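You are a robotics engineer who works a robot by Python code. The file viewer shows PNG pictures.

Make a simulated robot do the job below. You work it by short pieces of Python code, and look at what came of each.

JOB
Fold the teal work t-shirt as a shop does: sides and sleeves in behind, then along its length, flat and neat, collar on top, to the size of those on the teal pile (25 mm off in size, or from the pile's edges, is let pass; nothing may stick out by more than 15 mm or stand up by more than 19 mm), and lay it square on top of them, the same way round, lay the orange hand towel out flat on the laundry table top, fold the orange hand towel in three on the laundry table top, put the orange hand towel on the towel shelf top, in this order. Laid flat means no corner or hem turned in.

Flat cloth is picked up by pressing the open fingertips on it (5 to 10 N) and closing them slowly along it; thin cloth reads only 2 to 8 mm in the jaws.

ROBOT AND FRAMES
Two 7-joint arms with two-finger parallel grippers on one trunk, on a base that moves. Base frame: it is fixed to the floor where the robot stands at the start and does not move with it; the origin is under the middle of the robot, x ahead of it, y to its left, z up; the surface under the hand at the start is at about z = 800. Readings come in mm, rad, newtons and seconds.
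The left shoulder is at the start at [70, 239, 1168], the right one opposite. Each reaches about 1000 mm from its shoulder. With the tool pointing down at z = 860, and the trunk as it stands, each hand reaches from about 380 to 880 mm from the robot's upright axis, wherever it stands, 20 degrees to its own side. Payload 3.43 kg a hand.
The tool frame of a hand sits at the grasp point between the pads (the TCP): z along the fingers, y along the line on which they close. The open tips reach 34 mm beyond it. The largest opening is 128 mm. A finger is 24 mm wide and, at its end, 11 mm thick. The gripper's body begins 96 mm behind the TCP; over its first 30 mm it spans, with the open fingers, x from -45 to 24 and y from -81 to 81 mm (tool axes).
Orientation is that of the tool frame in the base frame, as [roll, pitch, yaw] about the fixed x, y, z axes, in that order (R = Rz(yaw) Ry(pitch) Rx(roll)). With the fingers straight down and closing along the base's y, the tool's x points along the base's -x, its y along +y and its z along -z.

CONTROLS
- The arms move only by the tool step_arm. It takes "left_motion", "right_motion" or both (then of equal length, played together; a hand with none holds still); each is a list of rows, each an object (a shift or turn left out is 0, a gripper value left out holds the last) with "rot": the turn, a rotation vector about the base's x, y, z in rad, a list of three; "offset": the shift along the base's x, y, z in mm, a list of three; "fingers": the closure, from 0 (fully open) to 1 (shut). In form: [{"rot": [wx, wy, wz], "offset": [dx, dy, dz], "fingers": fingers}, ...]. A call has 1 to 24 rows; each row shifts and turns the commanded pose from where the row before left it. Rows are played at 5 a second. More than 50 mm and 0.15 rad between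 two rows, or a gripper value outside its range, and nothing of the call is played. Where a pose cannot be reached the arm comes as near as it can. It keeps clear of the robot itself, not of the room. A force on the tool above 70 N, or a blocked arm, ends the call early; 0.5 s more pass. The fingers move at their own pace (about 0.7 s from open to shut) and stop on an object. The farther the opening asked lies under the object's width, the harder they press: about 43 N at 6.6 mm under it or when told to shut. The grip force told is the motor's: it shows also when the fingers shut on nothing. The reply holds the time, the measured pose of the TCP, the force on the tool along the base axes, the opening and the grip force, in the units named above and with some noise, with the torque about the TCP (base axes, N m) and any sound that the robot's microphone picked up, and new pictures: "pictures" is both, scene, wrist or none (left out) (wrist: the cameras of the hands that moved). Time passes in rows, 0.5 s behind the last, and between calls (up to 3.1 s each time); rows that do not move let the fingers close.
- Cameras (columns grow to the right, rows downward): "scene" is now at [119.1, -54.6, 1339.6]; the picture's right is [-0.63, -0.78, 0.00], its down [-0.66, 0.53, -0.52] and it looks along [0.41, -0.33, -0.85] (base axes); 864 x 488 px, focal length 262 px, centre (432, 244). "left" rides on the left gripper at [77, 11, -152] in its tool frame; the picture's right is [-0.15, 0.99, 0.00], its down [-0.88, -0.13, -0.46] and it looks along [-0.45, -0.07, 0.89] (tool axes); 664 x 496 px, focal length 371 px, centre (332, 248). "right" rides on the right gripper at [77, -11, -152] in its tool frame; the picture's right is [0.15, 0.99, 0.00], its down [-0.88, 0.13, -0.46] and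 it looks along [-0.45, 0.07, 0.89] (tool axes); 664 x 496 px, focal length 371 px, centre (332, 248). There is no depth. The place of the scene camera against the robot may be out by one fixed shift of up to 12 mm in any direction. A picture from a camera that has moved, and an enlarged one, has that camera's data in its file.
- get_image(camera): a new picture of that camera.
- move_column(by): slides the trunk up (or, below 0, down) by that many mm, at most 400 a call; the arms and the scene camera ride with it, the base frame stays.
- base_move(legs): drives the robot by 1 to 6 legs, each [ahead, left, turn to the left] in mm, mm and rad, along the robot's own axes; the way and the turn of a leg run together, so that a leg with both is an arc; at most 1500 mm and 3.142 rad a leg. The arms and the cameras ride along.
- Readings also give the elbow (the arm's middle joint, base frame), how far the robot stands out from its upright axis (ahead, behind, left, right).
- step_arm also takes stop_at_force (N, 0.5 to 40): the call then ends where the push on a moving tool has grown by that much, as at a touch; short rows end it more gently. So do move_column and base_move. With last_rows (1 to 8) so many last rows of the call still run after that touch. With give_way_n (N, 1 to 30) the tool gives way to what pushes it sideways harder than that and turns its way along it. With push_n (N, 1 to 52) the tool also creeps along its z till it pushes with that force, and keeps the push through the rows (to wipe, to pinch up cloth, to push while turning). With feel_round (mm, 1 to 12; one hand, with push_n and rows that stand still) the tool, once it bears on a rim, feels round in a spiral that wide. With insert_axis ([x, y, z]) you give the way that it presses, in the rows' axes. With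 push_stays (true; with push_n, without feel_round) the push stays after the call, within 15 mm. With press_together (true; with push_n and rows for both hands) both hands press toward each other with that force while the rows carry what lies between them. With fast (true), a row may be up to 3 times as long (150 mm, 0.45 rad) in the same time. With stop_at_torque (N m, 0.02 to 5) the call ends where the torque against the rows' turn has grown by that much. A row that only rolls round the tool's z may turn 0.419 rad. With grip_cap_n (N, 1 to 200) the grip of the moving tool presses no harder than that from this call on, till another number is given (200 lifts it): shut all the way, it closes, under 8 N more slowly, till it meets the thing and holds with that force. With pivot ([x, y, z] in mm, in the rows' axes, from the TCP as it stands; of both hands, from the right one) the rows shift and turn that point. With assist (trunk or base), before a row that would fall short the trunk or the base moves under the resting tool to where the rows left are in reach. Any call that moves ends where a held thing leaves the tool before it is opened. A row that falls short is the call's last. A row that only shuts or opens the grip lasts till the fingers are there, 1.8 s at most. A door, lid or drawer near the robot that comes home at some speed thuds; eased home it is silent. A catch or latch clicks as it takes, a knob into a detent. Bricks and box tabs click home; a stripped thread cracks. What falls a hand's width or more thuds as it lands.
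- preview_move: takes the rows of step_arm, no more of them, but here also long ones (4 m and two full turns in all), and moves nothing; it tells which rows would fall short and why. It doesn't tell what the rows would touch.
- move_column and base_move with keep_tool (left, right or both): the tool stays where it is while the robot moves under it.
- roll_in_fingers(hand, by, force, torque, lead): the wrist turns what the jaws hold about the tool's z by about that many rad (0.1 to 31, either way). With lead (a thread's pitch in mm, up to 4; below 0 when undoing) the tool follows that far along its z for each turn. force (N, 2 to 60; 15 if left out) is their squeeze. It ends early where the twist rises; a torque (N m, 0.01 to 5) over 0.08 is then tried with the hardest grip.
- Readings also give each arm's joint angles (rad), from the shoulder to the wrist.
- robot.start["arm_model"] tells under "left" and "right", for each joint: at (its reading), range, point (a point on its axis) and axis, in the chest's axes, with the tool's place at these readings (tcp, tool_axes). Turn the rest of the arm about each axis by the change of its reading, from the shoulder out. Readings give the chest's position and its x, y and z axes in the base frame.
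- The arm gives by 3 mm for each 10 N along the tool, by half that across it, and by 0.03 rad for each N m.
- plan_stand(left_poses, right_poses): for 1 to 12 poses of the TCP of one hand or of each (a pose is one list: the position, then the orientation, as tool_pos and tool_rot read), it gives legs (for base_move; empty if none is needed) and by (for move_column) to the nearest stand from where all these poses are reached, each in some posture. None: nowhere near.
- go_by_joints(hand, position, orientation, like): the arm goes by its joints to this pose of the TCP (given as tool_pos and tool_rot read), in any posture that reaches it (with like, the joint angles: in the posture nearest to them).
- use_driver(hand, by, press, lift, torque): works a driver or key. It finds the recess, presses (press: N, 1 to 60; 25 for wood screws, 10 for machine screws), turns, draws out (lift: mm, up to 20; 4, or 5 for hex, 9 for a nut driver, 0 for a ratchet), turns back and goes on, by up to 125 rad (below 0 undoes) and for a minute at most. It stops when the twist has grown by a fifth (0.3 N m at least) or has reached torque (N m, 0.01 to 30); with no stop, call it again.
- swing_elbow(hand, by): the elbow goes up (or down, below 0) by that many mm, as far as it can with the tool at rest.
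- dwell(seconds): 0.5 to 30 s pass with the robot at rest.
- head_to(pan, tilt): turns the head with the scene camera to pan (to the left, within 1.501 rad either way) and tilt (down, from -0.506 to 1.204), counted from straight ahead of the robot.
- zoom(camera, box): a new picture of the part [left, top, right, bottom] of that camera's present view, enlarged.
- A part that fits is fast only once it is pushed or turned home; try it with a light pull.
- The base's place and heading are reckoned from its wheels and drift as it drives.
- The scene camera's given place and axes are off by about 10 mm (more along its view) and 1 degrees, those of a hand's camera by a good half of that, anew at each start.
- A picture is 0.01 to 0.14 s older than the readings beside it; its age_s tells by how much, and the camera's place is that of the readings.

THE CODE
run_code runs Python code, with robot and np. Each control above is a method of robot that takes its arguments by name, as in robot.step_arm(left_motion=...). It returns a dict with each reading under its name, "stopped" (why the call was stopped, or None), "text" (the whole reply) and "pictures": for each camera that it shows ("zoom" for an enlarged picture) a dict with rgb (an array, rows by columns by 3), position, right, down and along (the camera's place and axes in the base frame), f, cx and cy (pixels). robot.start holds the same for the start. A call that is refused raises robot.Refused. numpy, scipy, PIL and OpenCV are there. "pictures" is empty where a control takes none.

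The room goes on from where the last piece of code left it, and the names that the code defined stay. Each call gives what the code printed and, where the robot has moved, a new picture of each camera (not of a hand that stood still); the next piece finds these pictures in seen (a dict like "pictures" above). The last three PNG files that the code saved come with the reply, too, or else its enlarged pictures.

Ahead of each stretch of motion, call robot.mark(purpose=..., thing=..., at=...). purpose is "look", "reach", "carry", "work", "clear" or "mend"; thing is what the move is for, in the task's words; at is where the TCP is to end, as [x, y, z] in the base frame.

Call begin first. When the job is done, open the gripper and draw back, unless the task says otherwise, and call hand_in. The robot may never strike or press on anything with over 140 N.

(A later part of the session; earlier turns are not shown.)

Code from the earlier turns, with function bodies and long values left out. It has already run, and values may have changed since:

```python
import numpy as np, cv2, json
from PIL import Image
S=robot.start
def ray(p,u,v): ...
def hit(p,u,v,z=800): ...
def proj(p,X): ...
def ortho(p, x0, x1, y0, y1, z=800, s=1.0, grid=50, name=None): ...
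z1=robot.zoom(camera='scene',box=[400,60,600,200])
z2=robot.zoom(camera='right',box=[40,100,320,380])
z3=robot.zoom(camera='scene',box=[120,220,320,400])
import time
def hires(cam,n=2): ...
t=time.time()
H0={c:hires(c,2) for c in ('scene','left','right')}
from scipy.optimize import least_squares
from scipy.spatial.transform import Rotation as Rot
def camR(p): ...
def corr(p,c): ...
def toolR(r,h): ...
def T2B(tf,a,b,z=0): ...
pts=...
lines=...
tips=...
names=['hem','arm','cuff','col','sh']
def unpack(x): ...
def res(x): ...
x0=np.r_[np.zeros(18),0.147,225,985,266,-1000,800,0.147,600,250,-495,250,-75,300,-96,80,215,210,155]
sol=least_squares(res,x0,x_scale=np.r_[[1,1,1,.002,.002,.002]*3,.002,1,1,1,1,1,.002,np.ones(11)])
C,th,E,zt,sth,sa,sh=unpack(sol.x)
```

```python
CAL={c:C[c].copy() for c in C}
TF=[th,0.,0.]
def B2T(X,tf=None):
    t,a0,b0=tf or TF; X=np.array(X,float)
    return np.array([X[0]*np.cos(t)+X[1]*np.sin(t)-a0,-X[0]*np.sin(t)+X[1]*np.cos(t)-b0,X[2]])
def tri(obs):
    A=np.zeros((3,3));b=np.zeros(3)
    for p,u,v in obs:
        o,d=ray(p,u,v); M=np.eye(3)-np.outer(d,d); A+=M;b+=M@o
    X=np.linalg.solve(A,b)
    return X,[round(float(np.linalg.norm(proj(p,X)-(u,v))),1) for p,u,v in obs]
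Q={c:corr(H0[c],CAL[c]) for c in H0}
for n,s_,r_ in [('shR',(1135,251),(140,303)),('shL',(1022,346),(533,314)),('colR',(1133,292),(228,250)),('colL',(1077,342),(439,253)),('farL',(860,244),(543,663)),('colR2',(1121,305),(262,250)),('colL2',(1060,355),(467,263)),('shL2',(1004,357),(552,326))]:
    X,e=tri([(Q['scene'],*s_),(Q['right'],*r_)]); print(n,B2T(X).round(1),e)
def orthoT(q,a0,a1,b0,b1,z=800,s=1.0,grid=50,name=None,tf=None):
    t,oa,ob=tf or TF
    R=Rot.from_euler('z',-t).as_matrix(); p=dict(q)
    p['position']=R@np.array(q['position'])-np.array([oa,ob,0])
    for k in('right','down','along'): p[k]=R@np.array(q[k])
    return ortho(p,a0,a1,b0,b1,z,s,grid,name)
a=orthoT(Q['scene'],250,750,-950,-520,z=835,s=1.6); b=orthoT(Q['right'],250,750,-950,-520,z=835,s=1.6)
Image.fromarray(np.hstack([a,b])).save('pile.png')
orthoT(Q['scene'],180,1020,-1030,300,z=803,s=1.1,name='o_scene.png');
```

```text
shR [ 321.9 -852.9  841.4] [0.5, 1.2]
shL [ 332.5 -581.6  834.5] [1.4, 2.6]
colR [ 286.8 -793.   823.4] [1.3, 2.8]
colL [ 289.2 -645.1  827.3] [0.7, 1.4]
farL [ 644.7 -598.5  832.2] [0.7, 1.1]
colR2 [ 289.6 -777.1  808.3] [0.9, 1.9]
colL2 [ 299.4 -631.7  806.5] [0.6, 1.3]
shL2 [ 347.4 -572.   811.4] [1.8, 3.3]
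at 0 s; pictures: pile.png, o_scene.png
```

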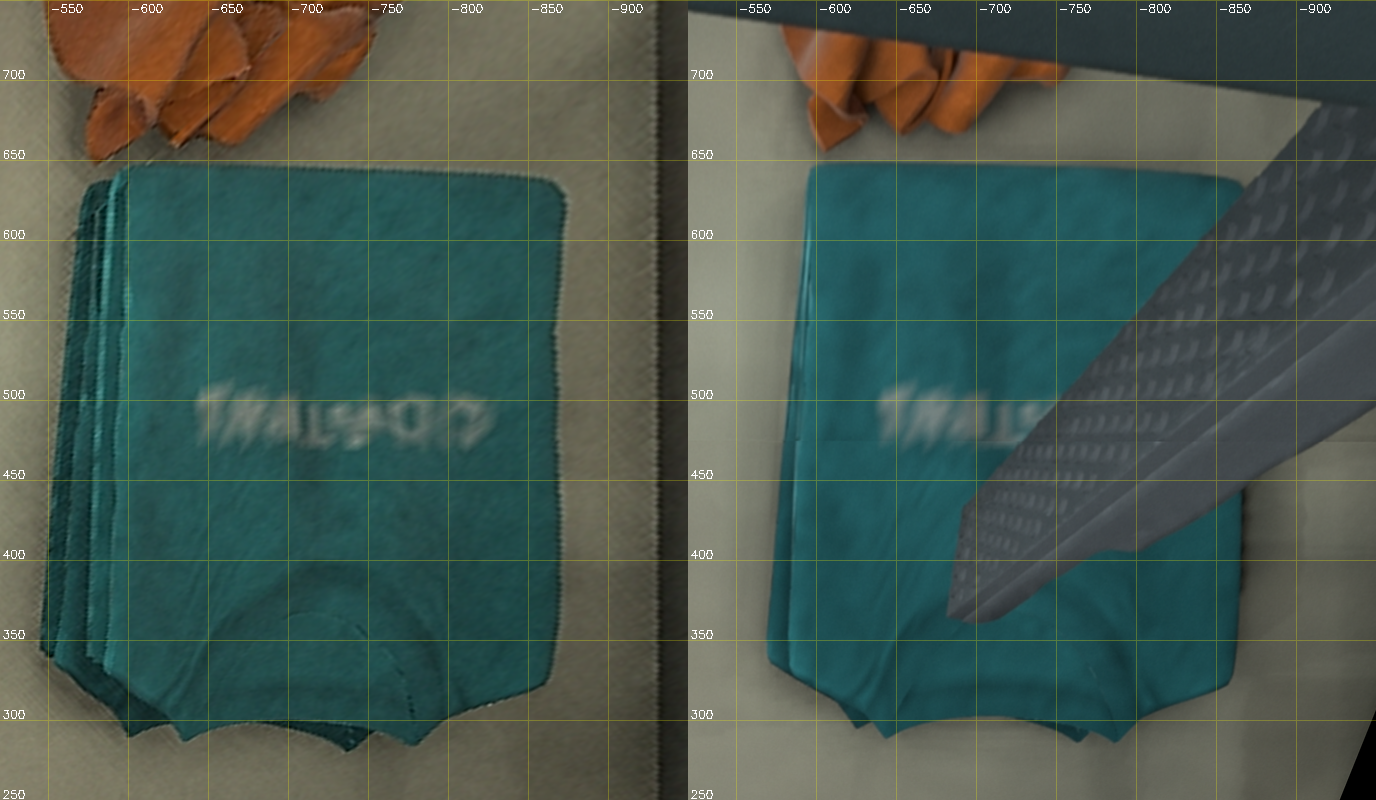

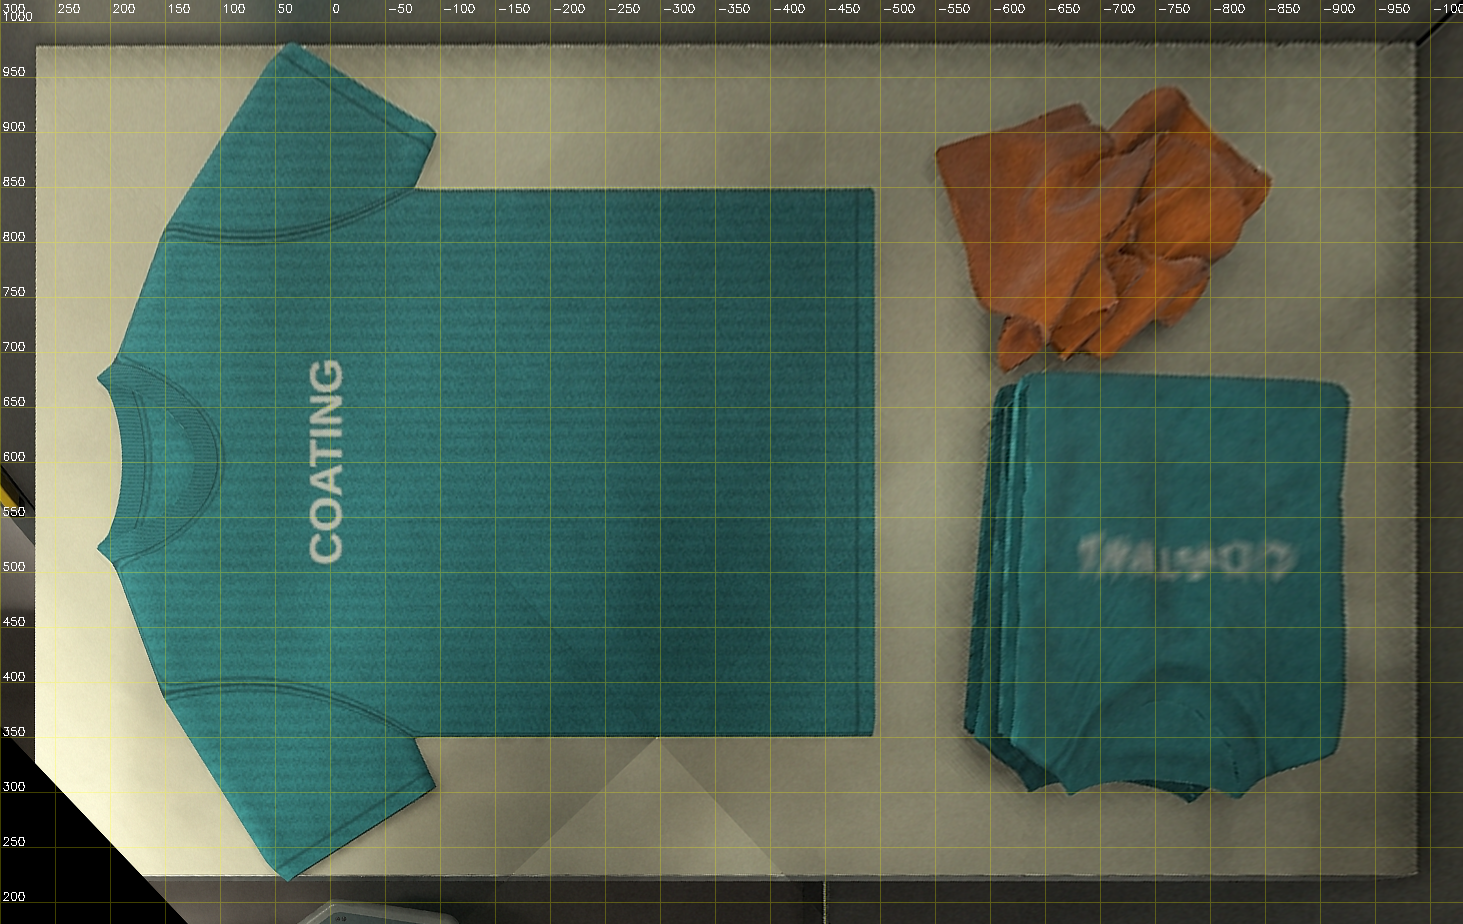

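```python
X,e=tri([(Q['scene'],1257,235),(Q['right'],110,66)]); print('shelf corner',B2T(X).round(),e)
for uv in [(1365,110),(1338,146),(1548,163),(1405,293)]:
    o,d=ray(Q['scene'],*uv); print(uv,B2T(hit(Q['scene'],*uv,X[2])).round())
    oT=B2T(o); dT=B2T(o+d)-oT; print('   on wall',(oT+dT*(-991-oT[1])/dT[1]).round())
ST=dict(S)
def upd(r):
    for k,v in r.items():
        if k not in('pictures','text'): ST[k]=v
    return r
def RT(): return Rot.from_euler('z',TF[0]).as_matrix()
def pB(p): return T2B(TF,p[0],p[1],p[2])
def poseT(h): return B2T(ST[h+'_tool_pos']), RT().T@toolR(ST,h)
R0=np.diag([-1.,1,-1])
def ori(yaw=0,tilt=0,az=0):
    """fingers down, turned by yaw (deg; 0 = closing along b, camera toward robot); then leaned by tilt so that the tips point toward azimuth az (0 = away from robot, 90 = left)"""
    ax=np.array([np.sin(np.radians(az)),-np.cos(np.radians(az)),0])
    return Rot.from_rotvec(ax*np.radians(tilt)).as_matrix()@Rot.from_euler('z',yaw,degrees=True).as_matrix()@R0
def tip(p,R): return np.array(p,float)-34*R[:,2]
def fo(w): return float(np.clip(1-w/128,0,1))
from scipy.interpolate import PchipInterpolator
from scipy.spatial.transform import Slerp
def plan(W,v=45,w=0.13,ease=True,start=None):
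    """W: {hand:[(pos,R,fingers or None),...]} in the table frame; same number of waypoints for each hand"""
    D={}
    for h,ws in W.items():
        p0,Rs=start[h] if start else poseT(h)
        f0=FING[h]; Ps=[p0];Rr=[Rs];Fs=[f0]
        for p,R,f in ws:
            Ps.append(np.array(p,float) if p is not None else Ps[-1]); Rr.append(R if R is not None else Rr[-1]); Fs.append(f if f is not None else Fs[-1])
        D[h]=(np.array(Ps),Rot.from_matrix(np.array(Rr)),np.array(Fs))
    seg=np.max([np.maximum(np.linalg.norm(np.diff(P_,axis=0),axis=1)/v,(R_[1:]*R_[:-1].inv()).magnitude()/w) for P_,R_,_ in D.values()],0)
    t=np.r_[0,np.cumsum(np.maximum(seg,1e-2))]
    n=max(1,int(np.ceil(t[-1]+(1.5 if ease else 0))))
    while True:
        wt=np.ones(n)
        if ease and n>=4: wt[0]=wt[-1]=0.45; wt[1]=wt[-2]=0.8
        u=np.clip(np.r_[0,np.cumsum(wt)]/wt.sum()*t[-1],0,t[-1]); out={}; ok=True
        for h,(P_,R_,F_) in D.items():
            p=PchipInterpolator(t,P_)(u); R=Slerp(t,R_)(u); f=np.interp(u,t,F_)
            dp=np.diff(p,axis=0)@RT().T; dr=(R[1:]*R[:-1].inv()).as_rotvec()@RT().T
            if np.linalg.norm(dp,axis=1).max()>49.5 or np.linalg.norm(dr,axis=1).max()>0.148: ok=False
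            out[h]=[dict(offset=dp[i].round(2).tolist(),rot=dr[i].round(5).tolist(),fingers=round(float(f[i+1]),4)) for i in range(n)]
        if ok: return out
        n+=1
FING={'left':0.,'right':0.}
def brief(r=None):
    s=f"t={ST['time']} stopped={ST.get('stopped')} chest z={ST['chest position'][2]}"
    for h in('left','right'):
        p,R=poseT(h); s+=f"\n {h}: tcp{p.round(1)} tip{(p+34*R[:,2]).round(1)} z{R[:,2].round(2)} x{R[:,0].round(2)} F{(RT().T@np.array(ST[h+'_contact_force'])).round(1)} w={ST[h+'_gripper_width']} g={ST[h+'_grip_force']} q={np.round(ST[h+'_joint angles'],2)} el{B2T(ST[h+'_elbow']).round()}"
    print(s)
def play(rows,**kw):
    n=len(next(iter(rows.values()))); k=int(np.ceil(n/24)); m=int(np.ceil(n/k))
    for i in range(0,n,m):
        r=upd(robot.step_arm(**{h+'_motion':v[i:i+m] for h,v in rows.items()},**kw))
        for h,v in rows.items():
            for row in v[i:i+m]:
                if 'fingers' in row: FING[h]=row['fingers']
        if r['stopped']: print('STOP',r['text']); break
    return r
def prev(rows):
    n=len(next(iter(rows.values()))); k=int(np.ceil(n/24)); o={}
    for h,v in rows.items():
        o[h]=[]
        for i in range(0,n,k):
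            Rr=Rot.identity()
            for x in v[i:i+k]: Rr=Rot.from_rotvec(x.get('rot',[0,0,0]))*Rr
            o[h].append(dict(offset=np.sum([x.get('offset',[0,0,0]) for x in v[i:i+k]],0).tolist(),rot=Rr.as_rotvec().tolist()))
    r=robot.preview_move(**{h+'_motion':v for h,v in o.items()}); print(n,'rows:',r['text']); return r
def mark(purpose,thing,p): robot.mark(purpose=purpose,thing=thing,at=pB(p).round(1).tolist())
def pose6(p,R): return pB(p).tolist()+Rot.from_matrix(RT()@R).as_euler('xyz').tolist()
brief()
# reach test as if the robot stood square at b=-160 (poses shifted into the present stand)
TFk=list(TF); TF[0]=-0.002
for h,sg in(('left',1),('right',-1)):
    for yaw in(-90,90):
        print(h,yaw); prev(plan({h:[((700,312*sg,1000),ori(yaw),None),((741,312*sg,836),ori(yaw),None)]}))
TF[:]=TFk
```

```text
shelf corner [ 185. -735.  983.] [1.6, 4.3]
(1365, 110) [  191. -1110.   983.]
   on wall [ 183. -991. 1022.]
(1338, 146) [ 185. -988.  983.]
   on wall [ 185. -991.  982.]
(1548, 163) [  -13. -1115.   983.]
   on wall [   3. -991. 1023.]
(1405, 293) [  41. -740.  983.]
   on wall [   8. -991.  856.]
t=0.0 stopped=None chest z=1167.3
 left: tcp[ 637.1 -135.3 1185.3] tip[ 637.  -135.3 1151.3] z[-0. -0. -1.] x[-0.99  0.14  0.  ] F[0. 0. 0.] w=128.0 g=0.1 q=[ 2.06  0.06 -1.72  1.1   2.06 -1.69  1.03] el[ 479.  165. 1367.]
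 right: tcp[ 283.9 -492.9 1215.5] tip[ 283.9 -492.9 1181.5] z[-0.  0. -1.] x[-0.99  0.15  0.  ] F[0. 0. 0.] w=128.0 g=0.2 q=[ 2.8   1.31 -2.09  2.09 -0.96  2.01 -2.3 ] el[  35. -658. 1293.]
left -90
18 rows: every row is in reach
left 90
18 rows: every row is in reach
right -90
18 rows: every row is in reach
right 90
18 rows: right hand would fall short: row 7, 8, 9, 10, 11, 12, 13, 14, 16, 17 (row 7: joint 6, 7 at its end (1 is at the shoulder); short by 8.0 mm and 0.035 rad; another posture of the arm reaches the last pose; with assist the robot looks for a place from which the rows are in reach)
at 0 s; pictures: scene
```

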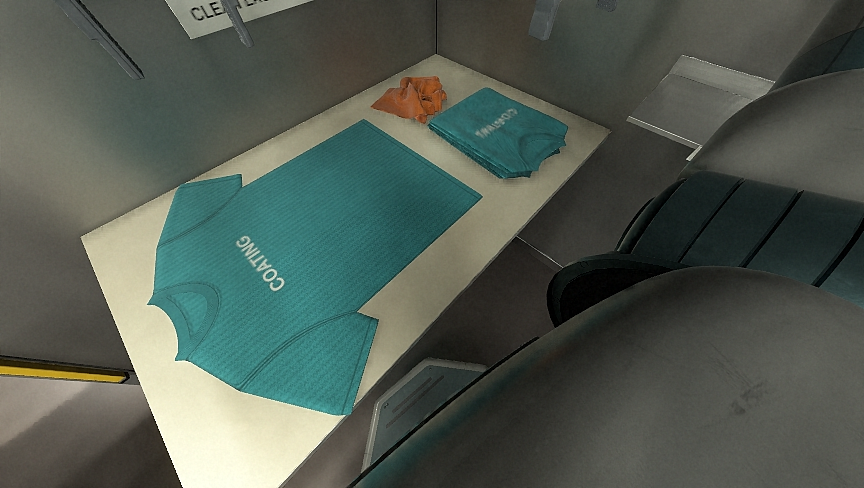

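```python
TFk=list(TF); TF[0]=-0.002
for up in (200,280):
  for tl in (25,45):
    W={}
    for h,sg in(('left',1),('right',-1)):
        b=312*sg; R1=ori(-90,60); R2=ori(-90,tl)
        W[h]=[((700,b,1000),ori(-90),None),((741,b,836),ori(-90),None),(tip((930,b,1335-up),R1),R1,None),(tip((320,b,810-up),R2),R2,None)]
    print(up,tl); prev(plan(W))
TF[:]=TFk
```

```text
200 25
83 rows: right hand would fall short: row 21 (row 21: joint 4, 5 at its end (1 is at the shoulder); short by 83.0 mm and 0.035 rad; another posture of the arm reaches the last pose; with assist the robot looks for a place from which the rows are in reach)
200 45
84 rows: left hand would fall short: row 20 (row 20: joint 4 at its end (1 is at the shoulder); short by 116.0 mm and 0.017 rad; another posture of the arm reaches the last pose; with assist the robot looks for a place from which the rows are in reach)
right hand would fall short: row 20, 21 (row 20: joint 4, 5 at its end (1 is at the shoulder); short by 129.0 mm and 0.017 rad; another posture of the arm reaches the last pose; with assist the robot looks for a place from which the rows are in reach)
280 25
79 rows: right hand would fall short: row 19, 20 (row 19: joint 5 at its end (1 is at the shoulder); short by 50.0 mm and 0.017 rad; another posture of the arm reaches the last pose; with assist the robot looks for a place from which the rows are in reach)
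280 45
80 rows: right hand would fall short: row 18, 19, 20 (row 18: joint 5 at its end (1 is at the shoulder); short by 66.0 mm and 0.017 rad; another posture of the arm reaches the last pose; with assist the robot looks for a place from which the rows are in reach)
at 0 s; pictures: scene
```

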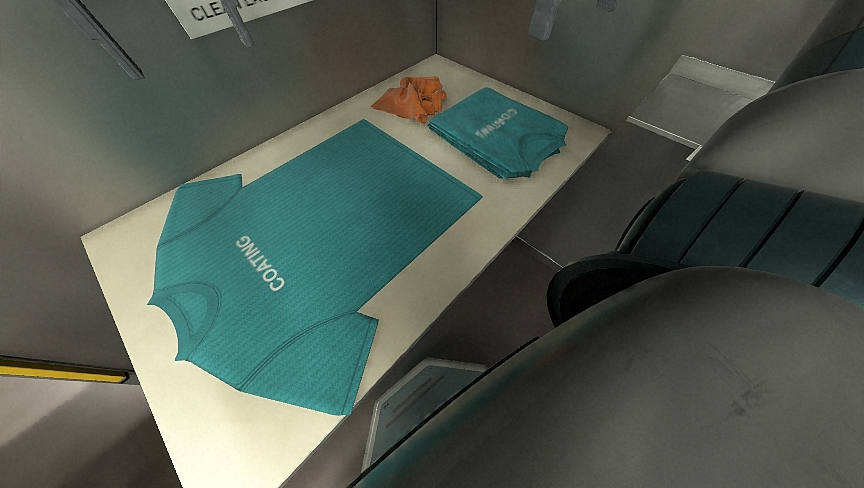

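```python
AM=S['arm_model']
def rodr(a,t):
    K=np.array([[0,-a[2],a[1]],[a[2],0,-a[0]],[-a[1],a[0],0]]); return np.eye(3)+np.sin(t)*K+(1-np.cos(t))*K@K
MM={h:dict(at=np.array(AM[h]['at']),rng=np.array(AM[h]['range']),pt=np.array(AM[h]['point']),ax=np.array([np.array(a)/np.linalg.norm(a) for a in AM[h]['axis']]),tcp=np.array(AM[h]['tcp']),R=Rot.from_matrix(np.array(AM[h]['tool_axes']).T).as_matrix()) for h in('left','right')}
def fk(h,q,full=False):
    m=MM[h]; R=np.eye(3); t=np.zeros(3); pts=[];axs=[]
    for i in range(7):
        pts.append(R@m['pt'][i]+t); axs.append(R@m['ax'][i])
        Ri=rodr(m['ax'][i],q[i]-m['at'][i]); t=R@(m['pt'][i]-Ri@m['pt'][i])+t; R=R@Ri
    p=R@m['tcp']+t; Rt=R@m['R']
    return (p,Rt,np.array(pts),np.array(axs)) if full else (p,Rt)
def ikstep(h,q,p,R,it=60,null=0.03):
    m=MM[h]; q=np.array(q,float); mid=m['rng'].mean(1); hw=np.diff(m['rng'],axis=1)[:,0]/2
    for k in range(it):
        p0,Rc,pts,axs=fk(h,q,True)
        e=np.r_[(p-p0)/300,Rot.from_matrix(R@Rc.T).as_rotvec()]
        J=np.vstack([np.cross(axs,p0-pts).T/300,axs.T])
        Ji=J.T@np.linalg.inv(J@J.T+1e-3*np.eye(6))
        g=-((q-mid)/hw)**5
        dq=Ji@e+(np.eye(7)-Ji@J)@g*(null*10 if k<it-10 else 0)
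        q=np.clip(q+dq*min(1,0.2/max(1e-9,np.abs(dq).max())),m['rng'][:,0],m['rng'][:,1])
    p0,Rc=fk(h,q); return q,np.linalg.norm(p-p0),Rot.from_matrix(R@Rc.T).magnitude()
def chk(h,poses,stand,q=None,n=6,it=20,show=True):
    """poses [(p,R,trunk z)], stand (a,b,heading) in table frame"""
    q=np.array(ST[h+'_joint angles'] if q is None else q); Rz=Rot.from_euler('z',-stand[2]).as_matrix(); worst=9
    for p,R,cz in poses:
        pc=Rz@(np.array(p,float)-[stand[0],stand[1],cz])-[4,0,0]; Rc=Rz@R
        p0,R0_=fk(h,q); sl=Slerp([0,1],Rot.from_matrix([R0_,Rc])); em=0
        for u in np.linspace(0,1,n+1)[1:]:
            q,e,er=ikstep(h,q,p0+(pc-p0)*u,sl(u).as_matrix(),it); em=max(em,e+100*er)
        mg=np.minimum(q-MM[h]['rng'][:,0],MM[h]['rng'][:,1]-q)
        pts=fk(h,q,True)[2]; el=Rz.T@(pts[3]+[4,0,0])+[stand[0],stand[1],cz]
        if show: print(h,np.round(p),'q',q.round(2),'err',round(em,1),'margin j%d %.2f'%(mg.argmin()+1,mg.min()),'elbow',el.round())
    return q
def flipw(q):
    q=np.array(q,float); q[4]+=np.pi*(1 if q[4]<0 else -1); q[5]*=-1; q[6]+=np.pi*(1 if q[6]<0 else -1); return q
for h in MM:
    print(h,fk(h,flipw(MM[h]['at']))[0]-MM[h]['tcp'], flipw(MM[h]['at']).round(2))
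for h,sg in(('left',1),('right',-1)):
  for fl in(0,1):
   for yaw in(-90,90):
    b=312*sg; R1=ori(yaw,60); R2=ori(yaw,35); print('--',h,fl,yaw)
    chk(h,[((700,b,1000),ori(yaw/2),1167),((741,b,836),ori(yaw),1167),(tip((930,b,1335),R1),R1,1440),(tip((320,b,810),R2),R2,1440)],(0,0,0),q=flipw(MM[h]['at']) if fl else None)
```

```text
left [-0.1    0.06  -0.057] [ 2.07  0.06 -1.72  1.1  -1.08  1.69 -2.11]
right [ 0.025 -0.086 -0.099] [ 2.8   1.31 -2.09  2.09  2.19 -2.01  0.84]
-- left 0 -90
left [ 700  312 1000] q [ 1.75  0.7  -1.7   1.36  1.71 -1.59 -0.13] err 0.0 margin j6 0.42 elbow [ 414.  492. 1225.]
left [741 312 836] q [ 1.43  0.6  -1.57  1.14  1.5  -1.45 -1.03] err 0.0 margin j6 0.56 elbow [ 438.  457. 1115.]
left [ 901.  312. 1352.] q [ 1.44  0.7  -1.27  1.4   0.72 -0.97 -0.74] err 0.0 margin j6 1.03 elbow [ 417.  492. 1406.]
left [300. 312. 838.] q [ 0.05  1.05 -1.35  2.16 -0.41 -1.1   0.08] err 0.0 margin j4 0.35 elbow [  91.  596. 1198.]
-- left 0 90
left [ 700  312 1000] q [ 1.75  0.7  -1.71  1.36  1.71 -1.58  1.44] err 0.0 margin j6 0.42 elbow [ 414.  492. 1227.]
left [741 312 836] q [ 1.42  0.6  -1.56  1.14  1.49 -1.46  2.11] err 0.0 margin j6 0.55 elbow [ 438.  457. 1113.]
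left [ 901.  312. 1352.] q [ 1.22  0.59 -0.83  1.4   0.58 -1.13  2.16] err 0.0 margin j7 0.84 elbow [ 424.  461. 1334.]
left [300. 312. 838.] q [-0.68  0.29 -0.02  2.16  0.08 -0.86  1.8 ] err 0.0 margin j4 0.35 elbow [-162.  362. 1099.]
-- left 1 -90
left [ 700  312 1000] q [ 1.69  0.7  -1.59  1.36 -1.5   1.65 -3.  ] err 26.1 margin j7 0.00 elbow [ 416.  493. 1208.]
left [741 312 836] q [ 1.48  0.6  -1.67  1.14 -1.58  1.4  -3.  ] err 117.1 margin j7 0.00 elbow [ 440.  457. 1130.]
left [ 901.  312. 1352.] q [ 2.12  0.48 -2.57  1.4  -2.32  0.4  -3.  ] err 34.4 margin j3 0.00 elbow [ 415.  423. 1621.]
left [300. 312. 838.] q [ 0.61  1.03 -2.05  2.33 -2.86  1.37 -2.8 ] err 228.3 margin j5 0.00 elbow [ 198.  594. 1231.]
-- left 1 90
left [ 700  312 1000] q [ 1.79  0.69 -1.78  1.36 -1.39  1.55 -1.7 ] err 0.0 margin j6 0.46 elbow [ 413.  491. 1238.]
left [741 312 836] q [ 1.48  0.6  -1.68  1.14 -1.57  1.39 -1.03] err 0.0 margin j6 0.61 elbow [ 441.  456. 1131.]
left [ 901.  312. 1352.] q [ 1.61  0.72 -1.55  1.4  -2.35  0.87 -0.6 ] err 0.0 margin j5 0.51 elbow [ 414.  498. 1453.]
left [300. 312. 838.] q [-0.5   0.83 -0.57  2.25 -2.86  1.04 -0.5 ] err 160.1 margin j5 0.00 elbow [ -51.  545. 1160.]
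-- right 0 -90
right [ 700 -312 1000] q [ 1.79  0.7  -1.77  1.36 -1.39  1.55 -1.71] err 0.0 margin j6 0.46 elbow [ 411. -488. 1238.]
right [ 741 -312  836] q [ 1.48  0.6  -1.68  1.13 -1.57  1.39 -1.03] err 0.0 margin j6 0.61 elbow [ 440. -453. 1132.]
right [ 901. -312. 1352.] q [ 1.6   0.72 -1.55  1.39 -2.35  0.86 -0.61] err 0.0 margin j5 0.52 elbow [ 413. -496. 1453.]
right [ 300. -312.  838.] q [-0.57  0.75 -0.45  2.23 -2.86  0.99 -0.62] err 142.2 margin j5 0.00 elbow [ -78. -519. 1153.]
-- right 0 90
right [ 700 -312 1000] q [ 1.68  0.71 -1.58  1.36 -1.5   1.65 -3.  ] err 26.9 margin j7 0.00 elbow [ 414. -491. 1208.]
right [ 741 -312  836] q [ 1.47  0.61 -1.67  1.14 -1.58  1.4  -3.  ] err 118.0 margin j7 0.00 elbow [ 439. -454. 1130.]
right [ 901. -312. 1352.] q [ 2.12  0.48 -2.57  1.39 -2.33  0.39 -3.  ] err 35.6 margin j3 0.00 elbow [ 414. -421. 1622.]
right [ 300. -312.  838.] q [ 0.58  1.05 -2.01  2.32 -2.86  1.35 -2.81] err 228.6 margin j5 0.00 elbow [ 190. -593. 1233.]
-- right 1 -90
right [ 700 -312 1000] q [ 1.75  0.7  -1.71  1.36  1.71 -1.58  1.43] err 0.0 margin j6 0.43 elbow [ 412. -489. 1228.]
right [ 741 -312  836] q [ 1.42  0.6  -1.56  1.13  1.49 -1.45  2.1 ] err 0.0 margin j6 0.55 elbow [ 437. -454. 1114.]
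right [ 901. -312. 1352.] q [ 1.22  0.6  -0.83  1.39  0.59 -1.12  2.16] err 0.0 margin j7 0.84 elbow [ 423. -459. 1336.]
right [ 300. -312.  838.] q [-0.68  0.29 -0.01  2.16  0.1  -0.86  1.79] err 0.0 margin j4 0.36 elbow [-162. -360. 1101.]
-- right 1 90
right [ 700 -312 1000] q [ 1.75  0.7  -1.7   1.36  1.71 -1.59 -0.14] err 0.0 margin j6 0.42 elbow [ 413. -490. 1226.]
right [ 741 -312  836] q [ 1.42  0.6  -1.57  1.13  1.5  -1.45 -1.04] err 0.0 margin j6 0.56 elbow [ 437. -454. 1115.]
right [ 901. -312. 1352.] q [ 1.44  0.7  -1.26  1.39  0.73 -0.97 -0.75] err 0.0 margin j6 1.04 elbow [ 416. -490. 1407.]
right [ 300. -312.  838.] q [ 0.05  1.05 -1.35  2.16 -0.41 -1.09  0.08] err 0.0 margin j4 0.36 elbow [  90. -594. 1202.]
at 0 s; pictures: none, as the robot has not moved
```

```python
def standT():
    x,y,hd=ST['robot x, y, heading']; p=B2T((x,y,0)); return np.array([p[0],p[1],hd-TF[0]])
def leg(a,b,hd):
    s=standT(); w=hd-s[2]; d=Rot.from_euler('z',-s[2]-w/2).apply([a-s[0],b-s[1],0])
    k=1 if abs(w)<1e-4 else (w/2)/np.sin(w/2)
    return [round(float(d[0]*k),1),round(float(d[1]*k),1),round(float(w),4)]
mark('reach','teal work t-shirt',(741,153,836))
print(leg(0,-160,0))
r=upd(robot.base_move(legs=[leg(0,-160,0)])); print(r['stopped'],standT())
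r=upd(robot.head_to(pan=0,tilt=0.78)); print(r['text'])
```

```text
[12.0, -160.5, 0.1491]
None [  -2.579 -165.508   -0.   ]
time: 3.7
left_tool_pos: [673.3, -105.3, 1185.4]
left_tool_rot: [3.14, -0.002, -2.993]
left_contact_force: [0.1, 0.0, 0.1]
left_ft_torque: [0.01, 0.02, 0.01]
left_gripper_width: 128.0
left_grip_force: 0.1
left_joint angles: [2.065, 0.059, -1.721, 1.098, 2.061, -1.693, 1.035]
left_elbow: [436.0, 136.0, 1367.0]
right_tool_pos: [438.6, -549.8, 1215.3]
right_tool_rot: [3.14, -0.002, -2.995]
right_contact_force: [0.8, 0.1, -1.2]
right_ft_torque: [-0.01, 0.15, 0.01]
right_gripper_width: 128.0
right_grip_force: 0.0
right_joint angles: [2.805, 1.309, -2.086, 2.087, -0.955, 2.012, -2.304]
right_elbow: [248.0, -780.0, 1293.0]
trunk travel left (down, up): [-648.0, 292.0]
robot x, y, heading: [21.7, -164.1, 0.147]
stands out: [700.0, 300.0, 310.0, 730.0]
chest position: [28.7, -161.8, 1167.3]
chest axes: [[0.9893, 0.1459, -0.0034], [-0.1459, 0.9893, 0.002], [0.0037, -0.0015, 1.0]]
head pan, tilt: [-0.002, 0.78]
at 4 s; pictures: scene, right, left
```

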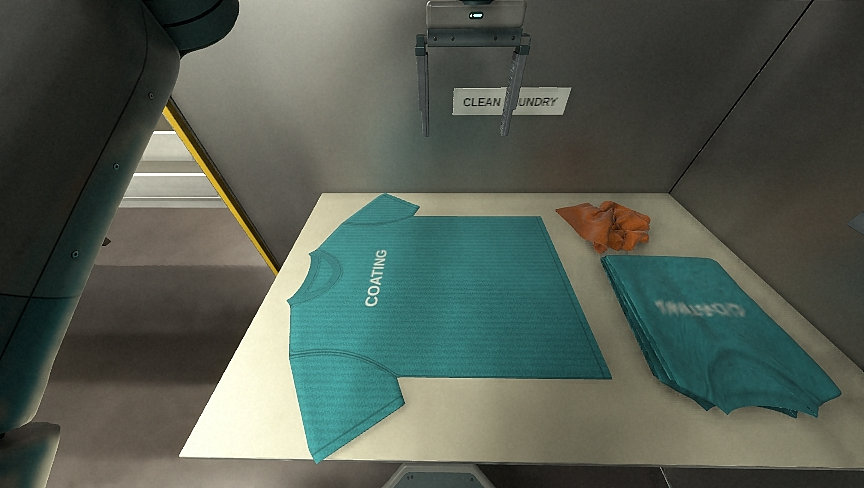

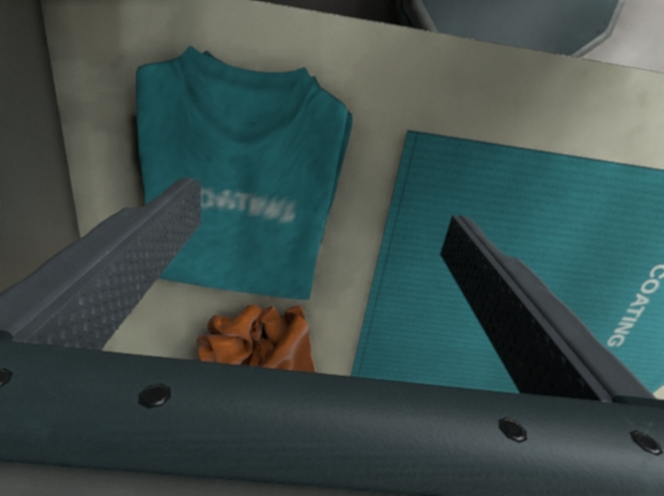

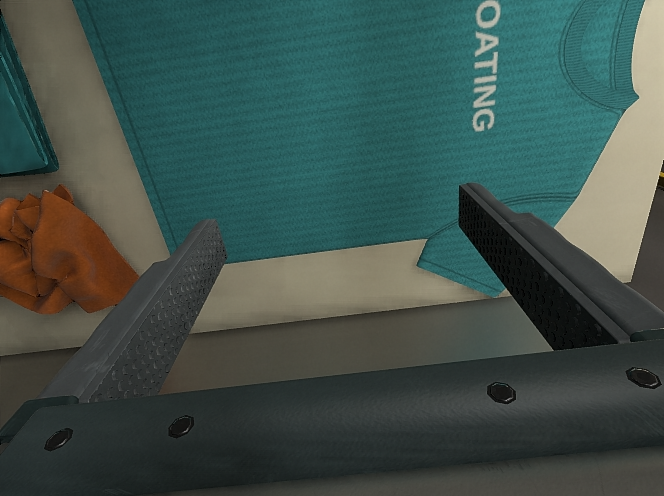

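```python
H1={c:hires(c,2) for c in ('scene','left','right')}; S1=dict(ST)
mark('reach','teal work t-shirt',(735,153,960))
play(plan({'left':[((735,153,960),ori(-90),fo(56))]}))
mark('reach','teal work t-shirt',(735,-470,960))
p6=pose6((735,-470,960),ori(90))
try:
    r=upd(robot.go_by_joints(hand='right',position=p6[:3],orientation=p6[3:],like=[1.65,0.65,-1.68,1.28,1.65,-1.55,-0.98]))
except robot.Refused as e: print('refused',e)
brief()
```

```text
t=15.7 stopped=None chest z=1168.1
 left: tcp[733.5 154.6 961.4] tip[733.4 154.5 927.4] z[-0. -0. -1.] x[ 0.  1. -0.] F[-0.2 -0.3 -0.2] w=55.3 g=0.1 q=[ 1.71  0.65 -1.74  1.24  1.7  -1.52 -0.99] el[ 428.  312. 1212.]
 right: tcp[ 735.5 -470.   959.9] tip[ 735.4 -469.9  925.9] z[-0.  0. -1.] x[ 0. -1. -0.] F[ 1.  -0.  -1.2] w=128.0 g=0.0 q=[ 1.64  0.64 -1.61  1.23  1.62 -1.59 -0.98] el[ 432. -631. 1192.]
at 16 s; pictures: scene, right, left, 039_zoom.png, 040_zoom.png, 041_zoom.png
```

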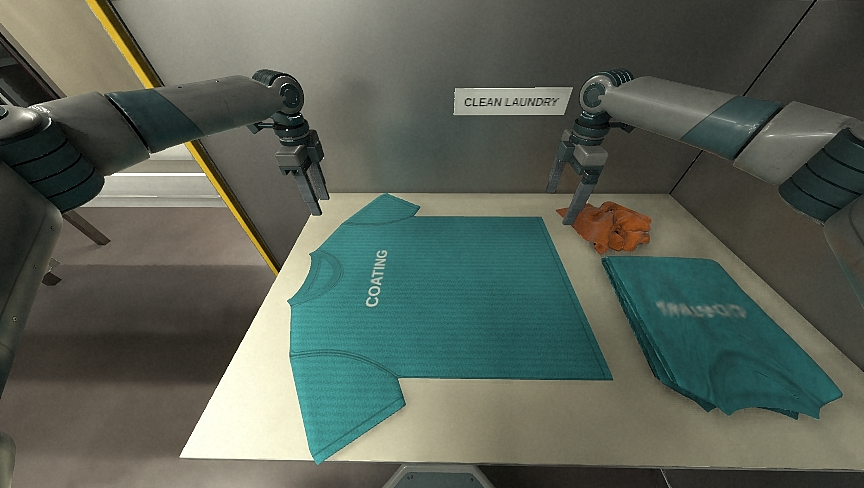

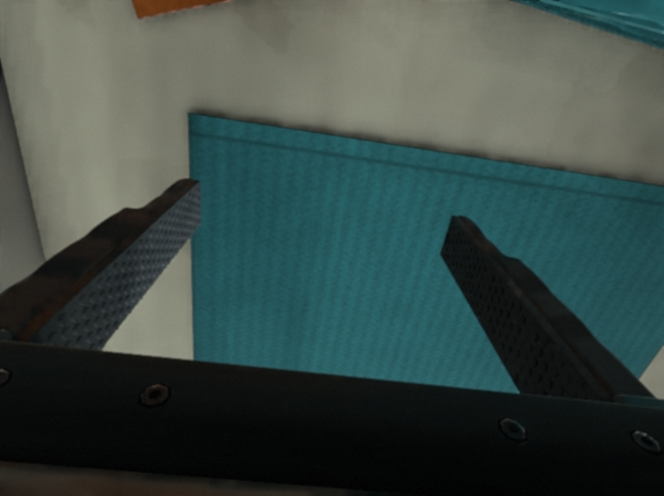

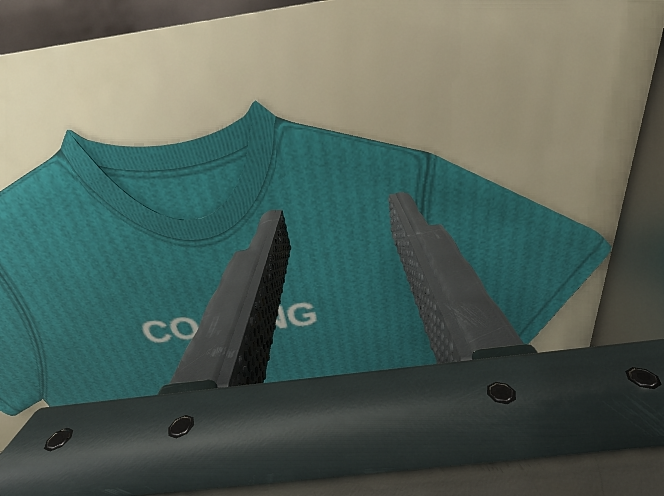

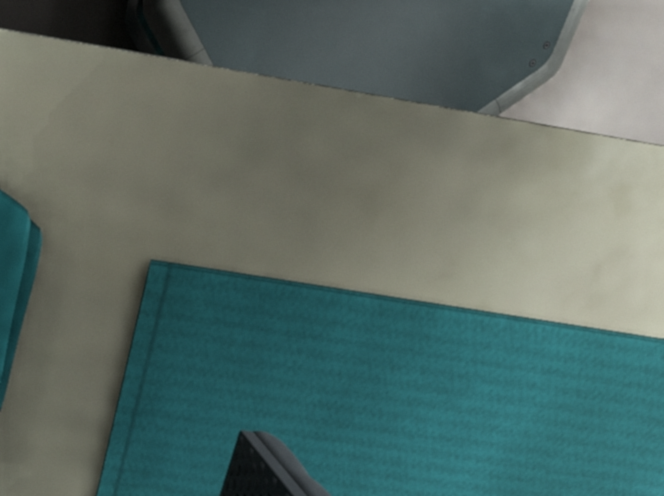

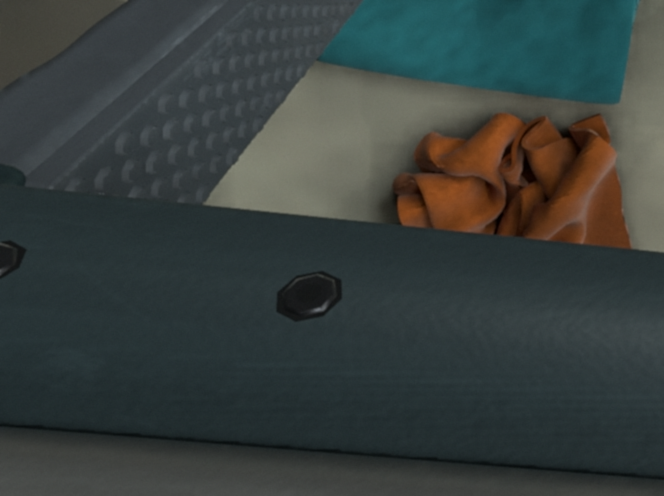

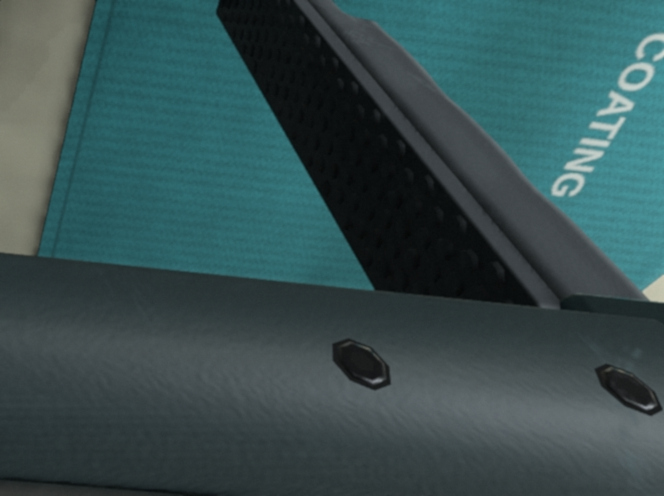

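```python
H2={c:hires(c,2) for c in ('scene','left','right')}; S2=dict(ST)
Image.fromarray(robot.zoom(camera='left',box=[40,80,300,270])['pictures']['zoom']['rgb']).save('a.png')
Image.fromarray(robot.zoom(camera='right',box=[160,80,330,200])['pictures']['zoom']['rgb']).save('b.png')
Image.fromarray(robot.zoom(camera='scene',box=[280,350,440,475])['pictures']['zoom']['rgb']).save('c.png')
```

```text
at 16 s; pictures: a.png, b.png, c.png
```

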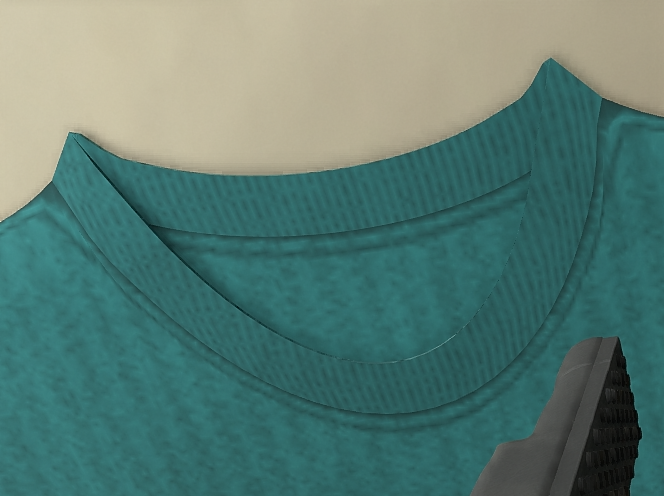

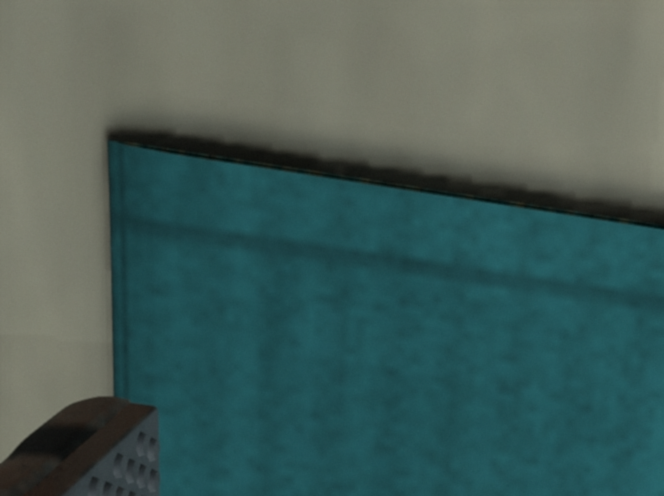

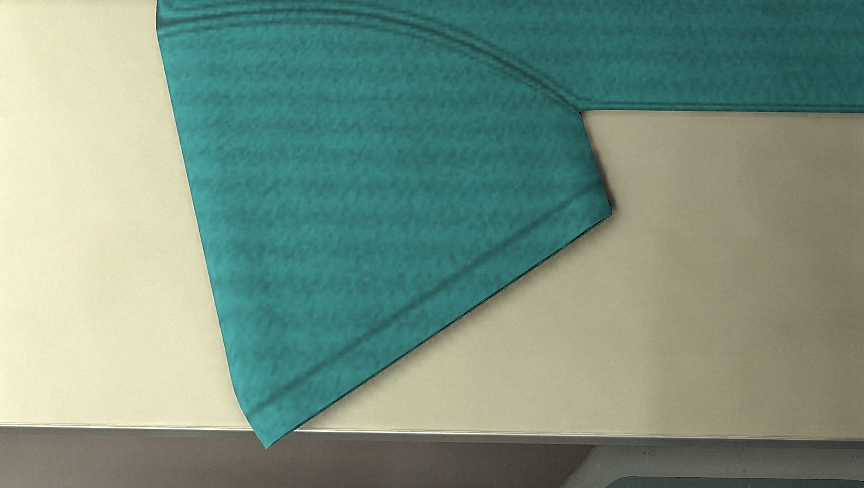

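```python
a=orthoT(corr(H2['left'],CAL['left']),480,1000,-50,300,z=803,s=1.6); b=orthoT(corr(H2['right'],CAL['right']),480,1000,-620,-270,z=803,s=1.6)
Image.fromarray(np.hstack([a,b])).save('a.png')
orthoT(corr(H2['scene'],CAL['scene']),180,1020,-1030,300,z=803,s=1.1,name='b.png')
Image.fromarray(H2['scene']['rgb']).save('c.png')
```

```text
at 16 s; pictures: a.png, b.png, c.png
```

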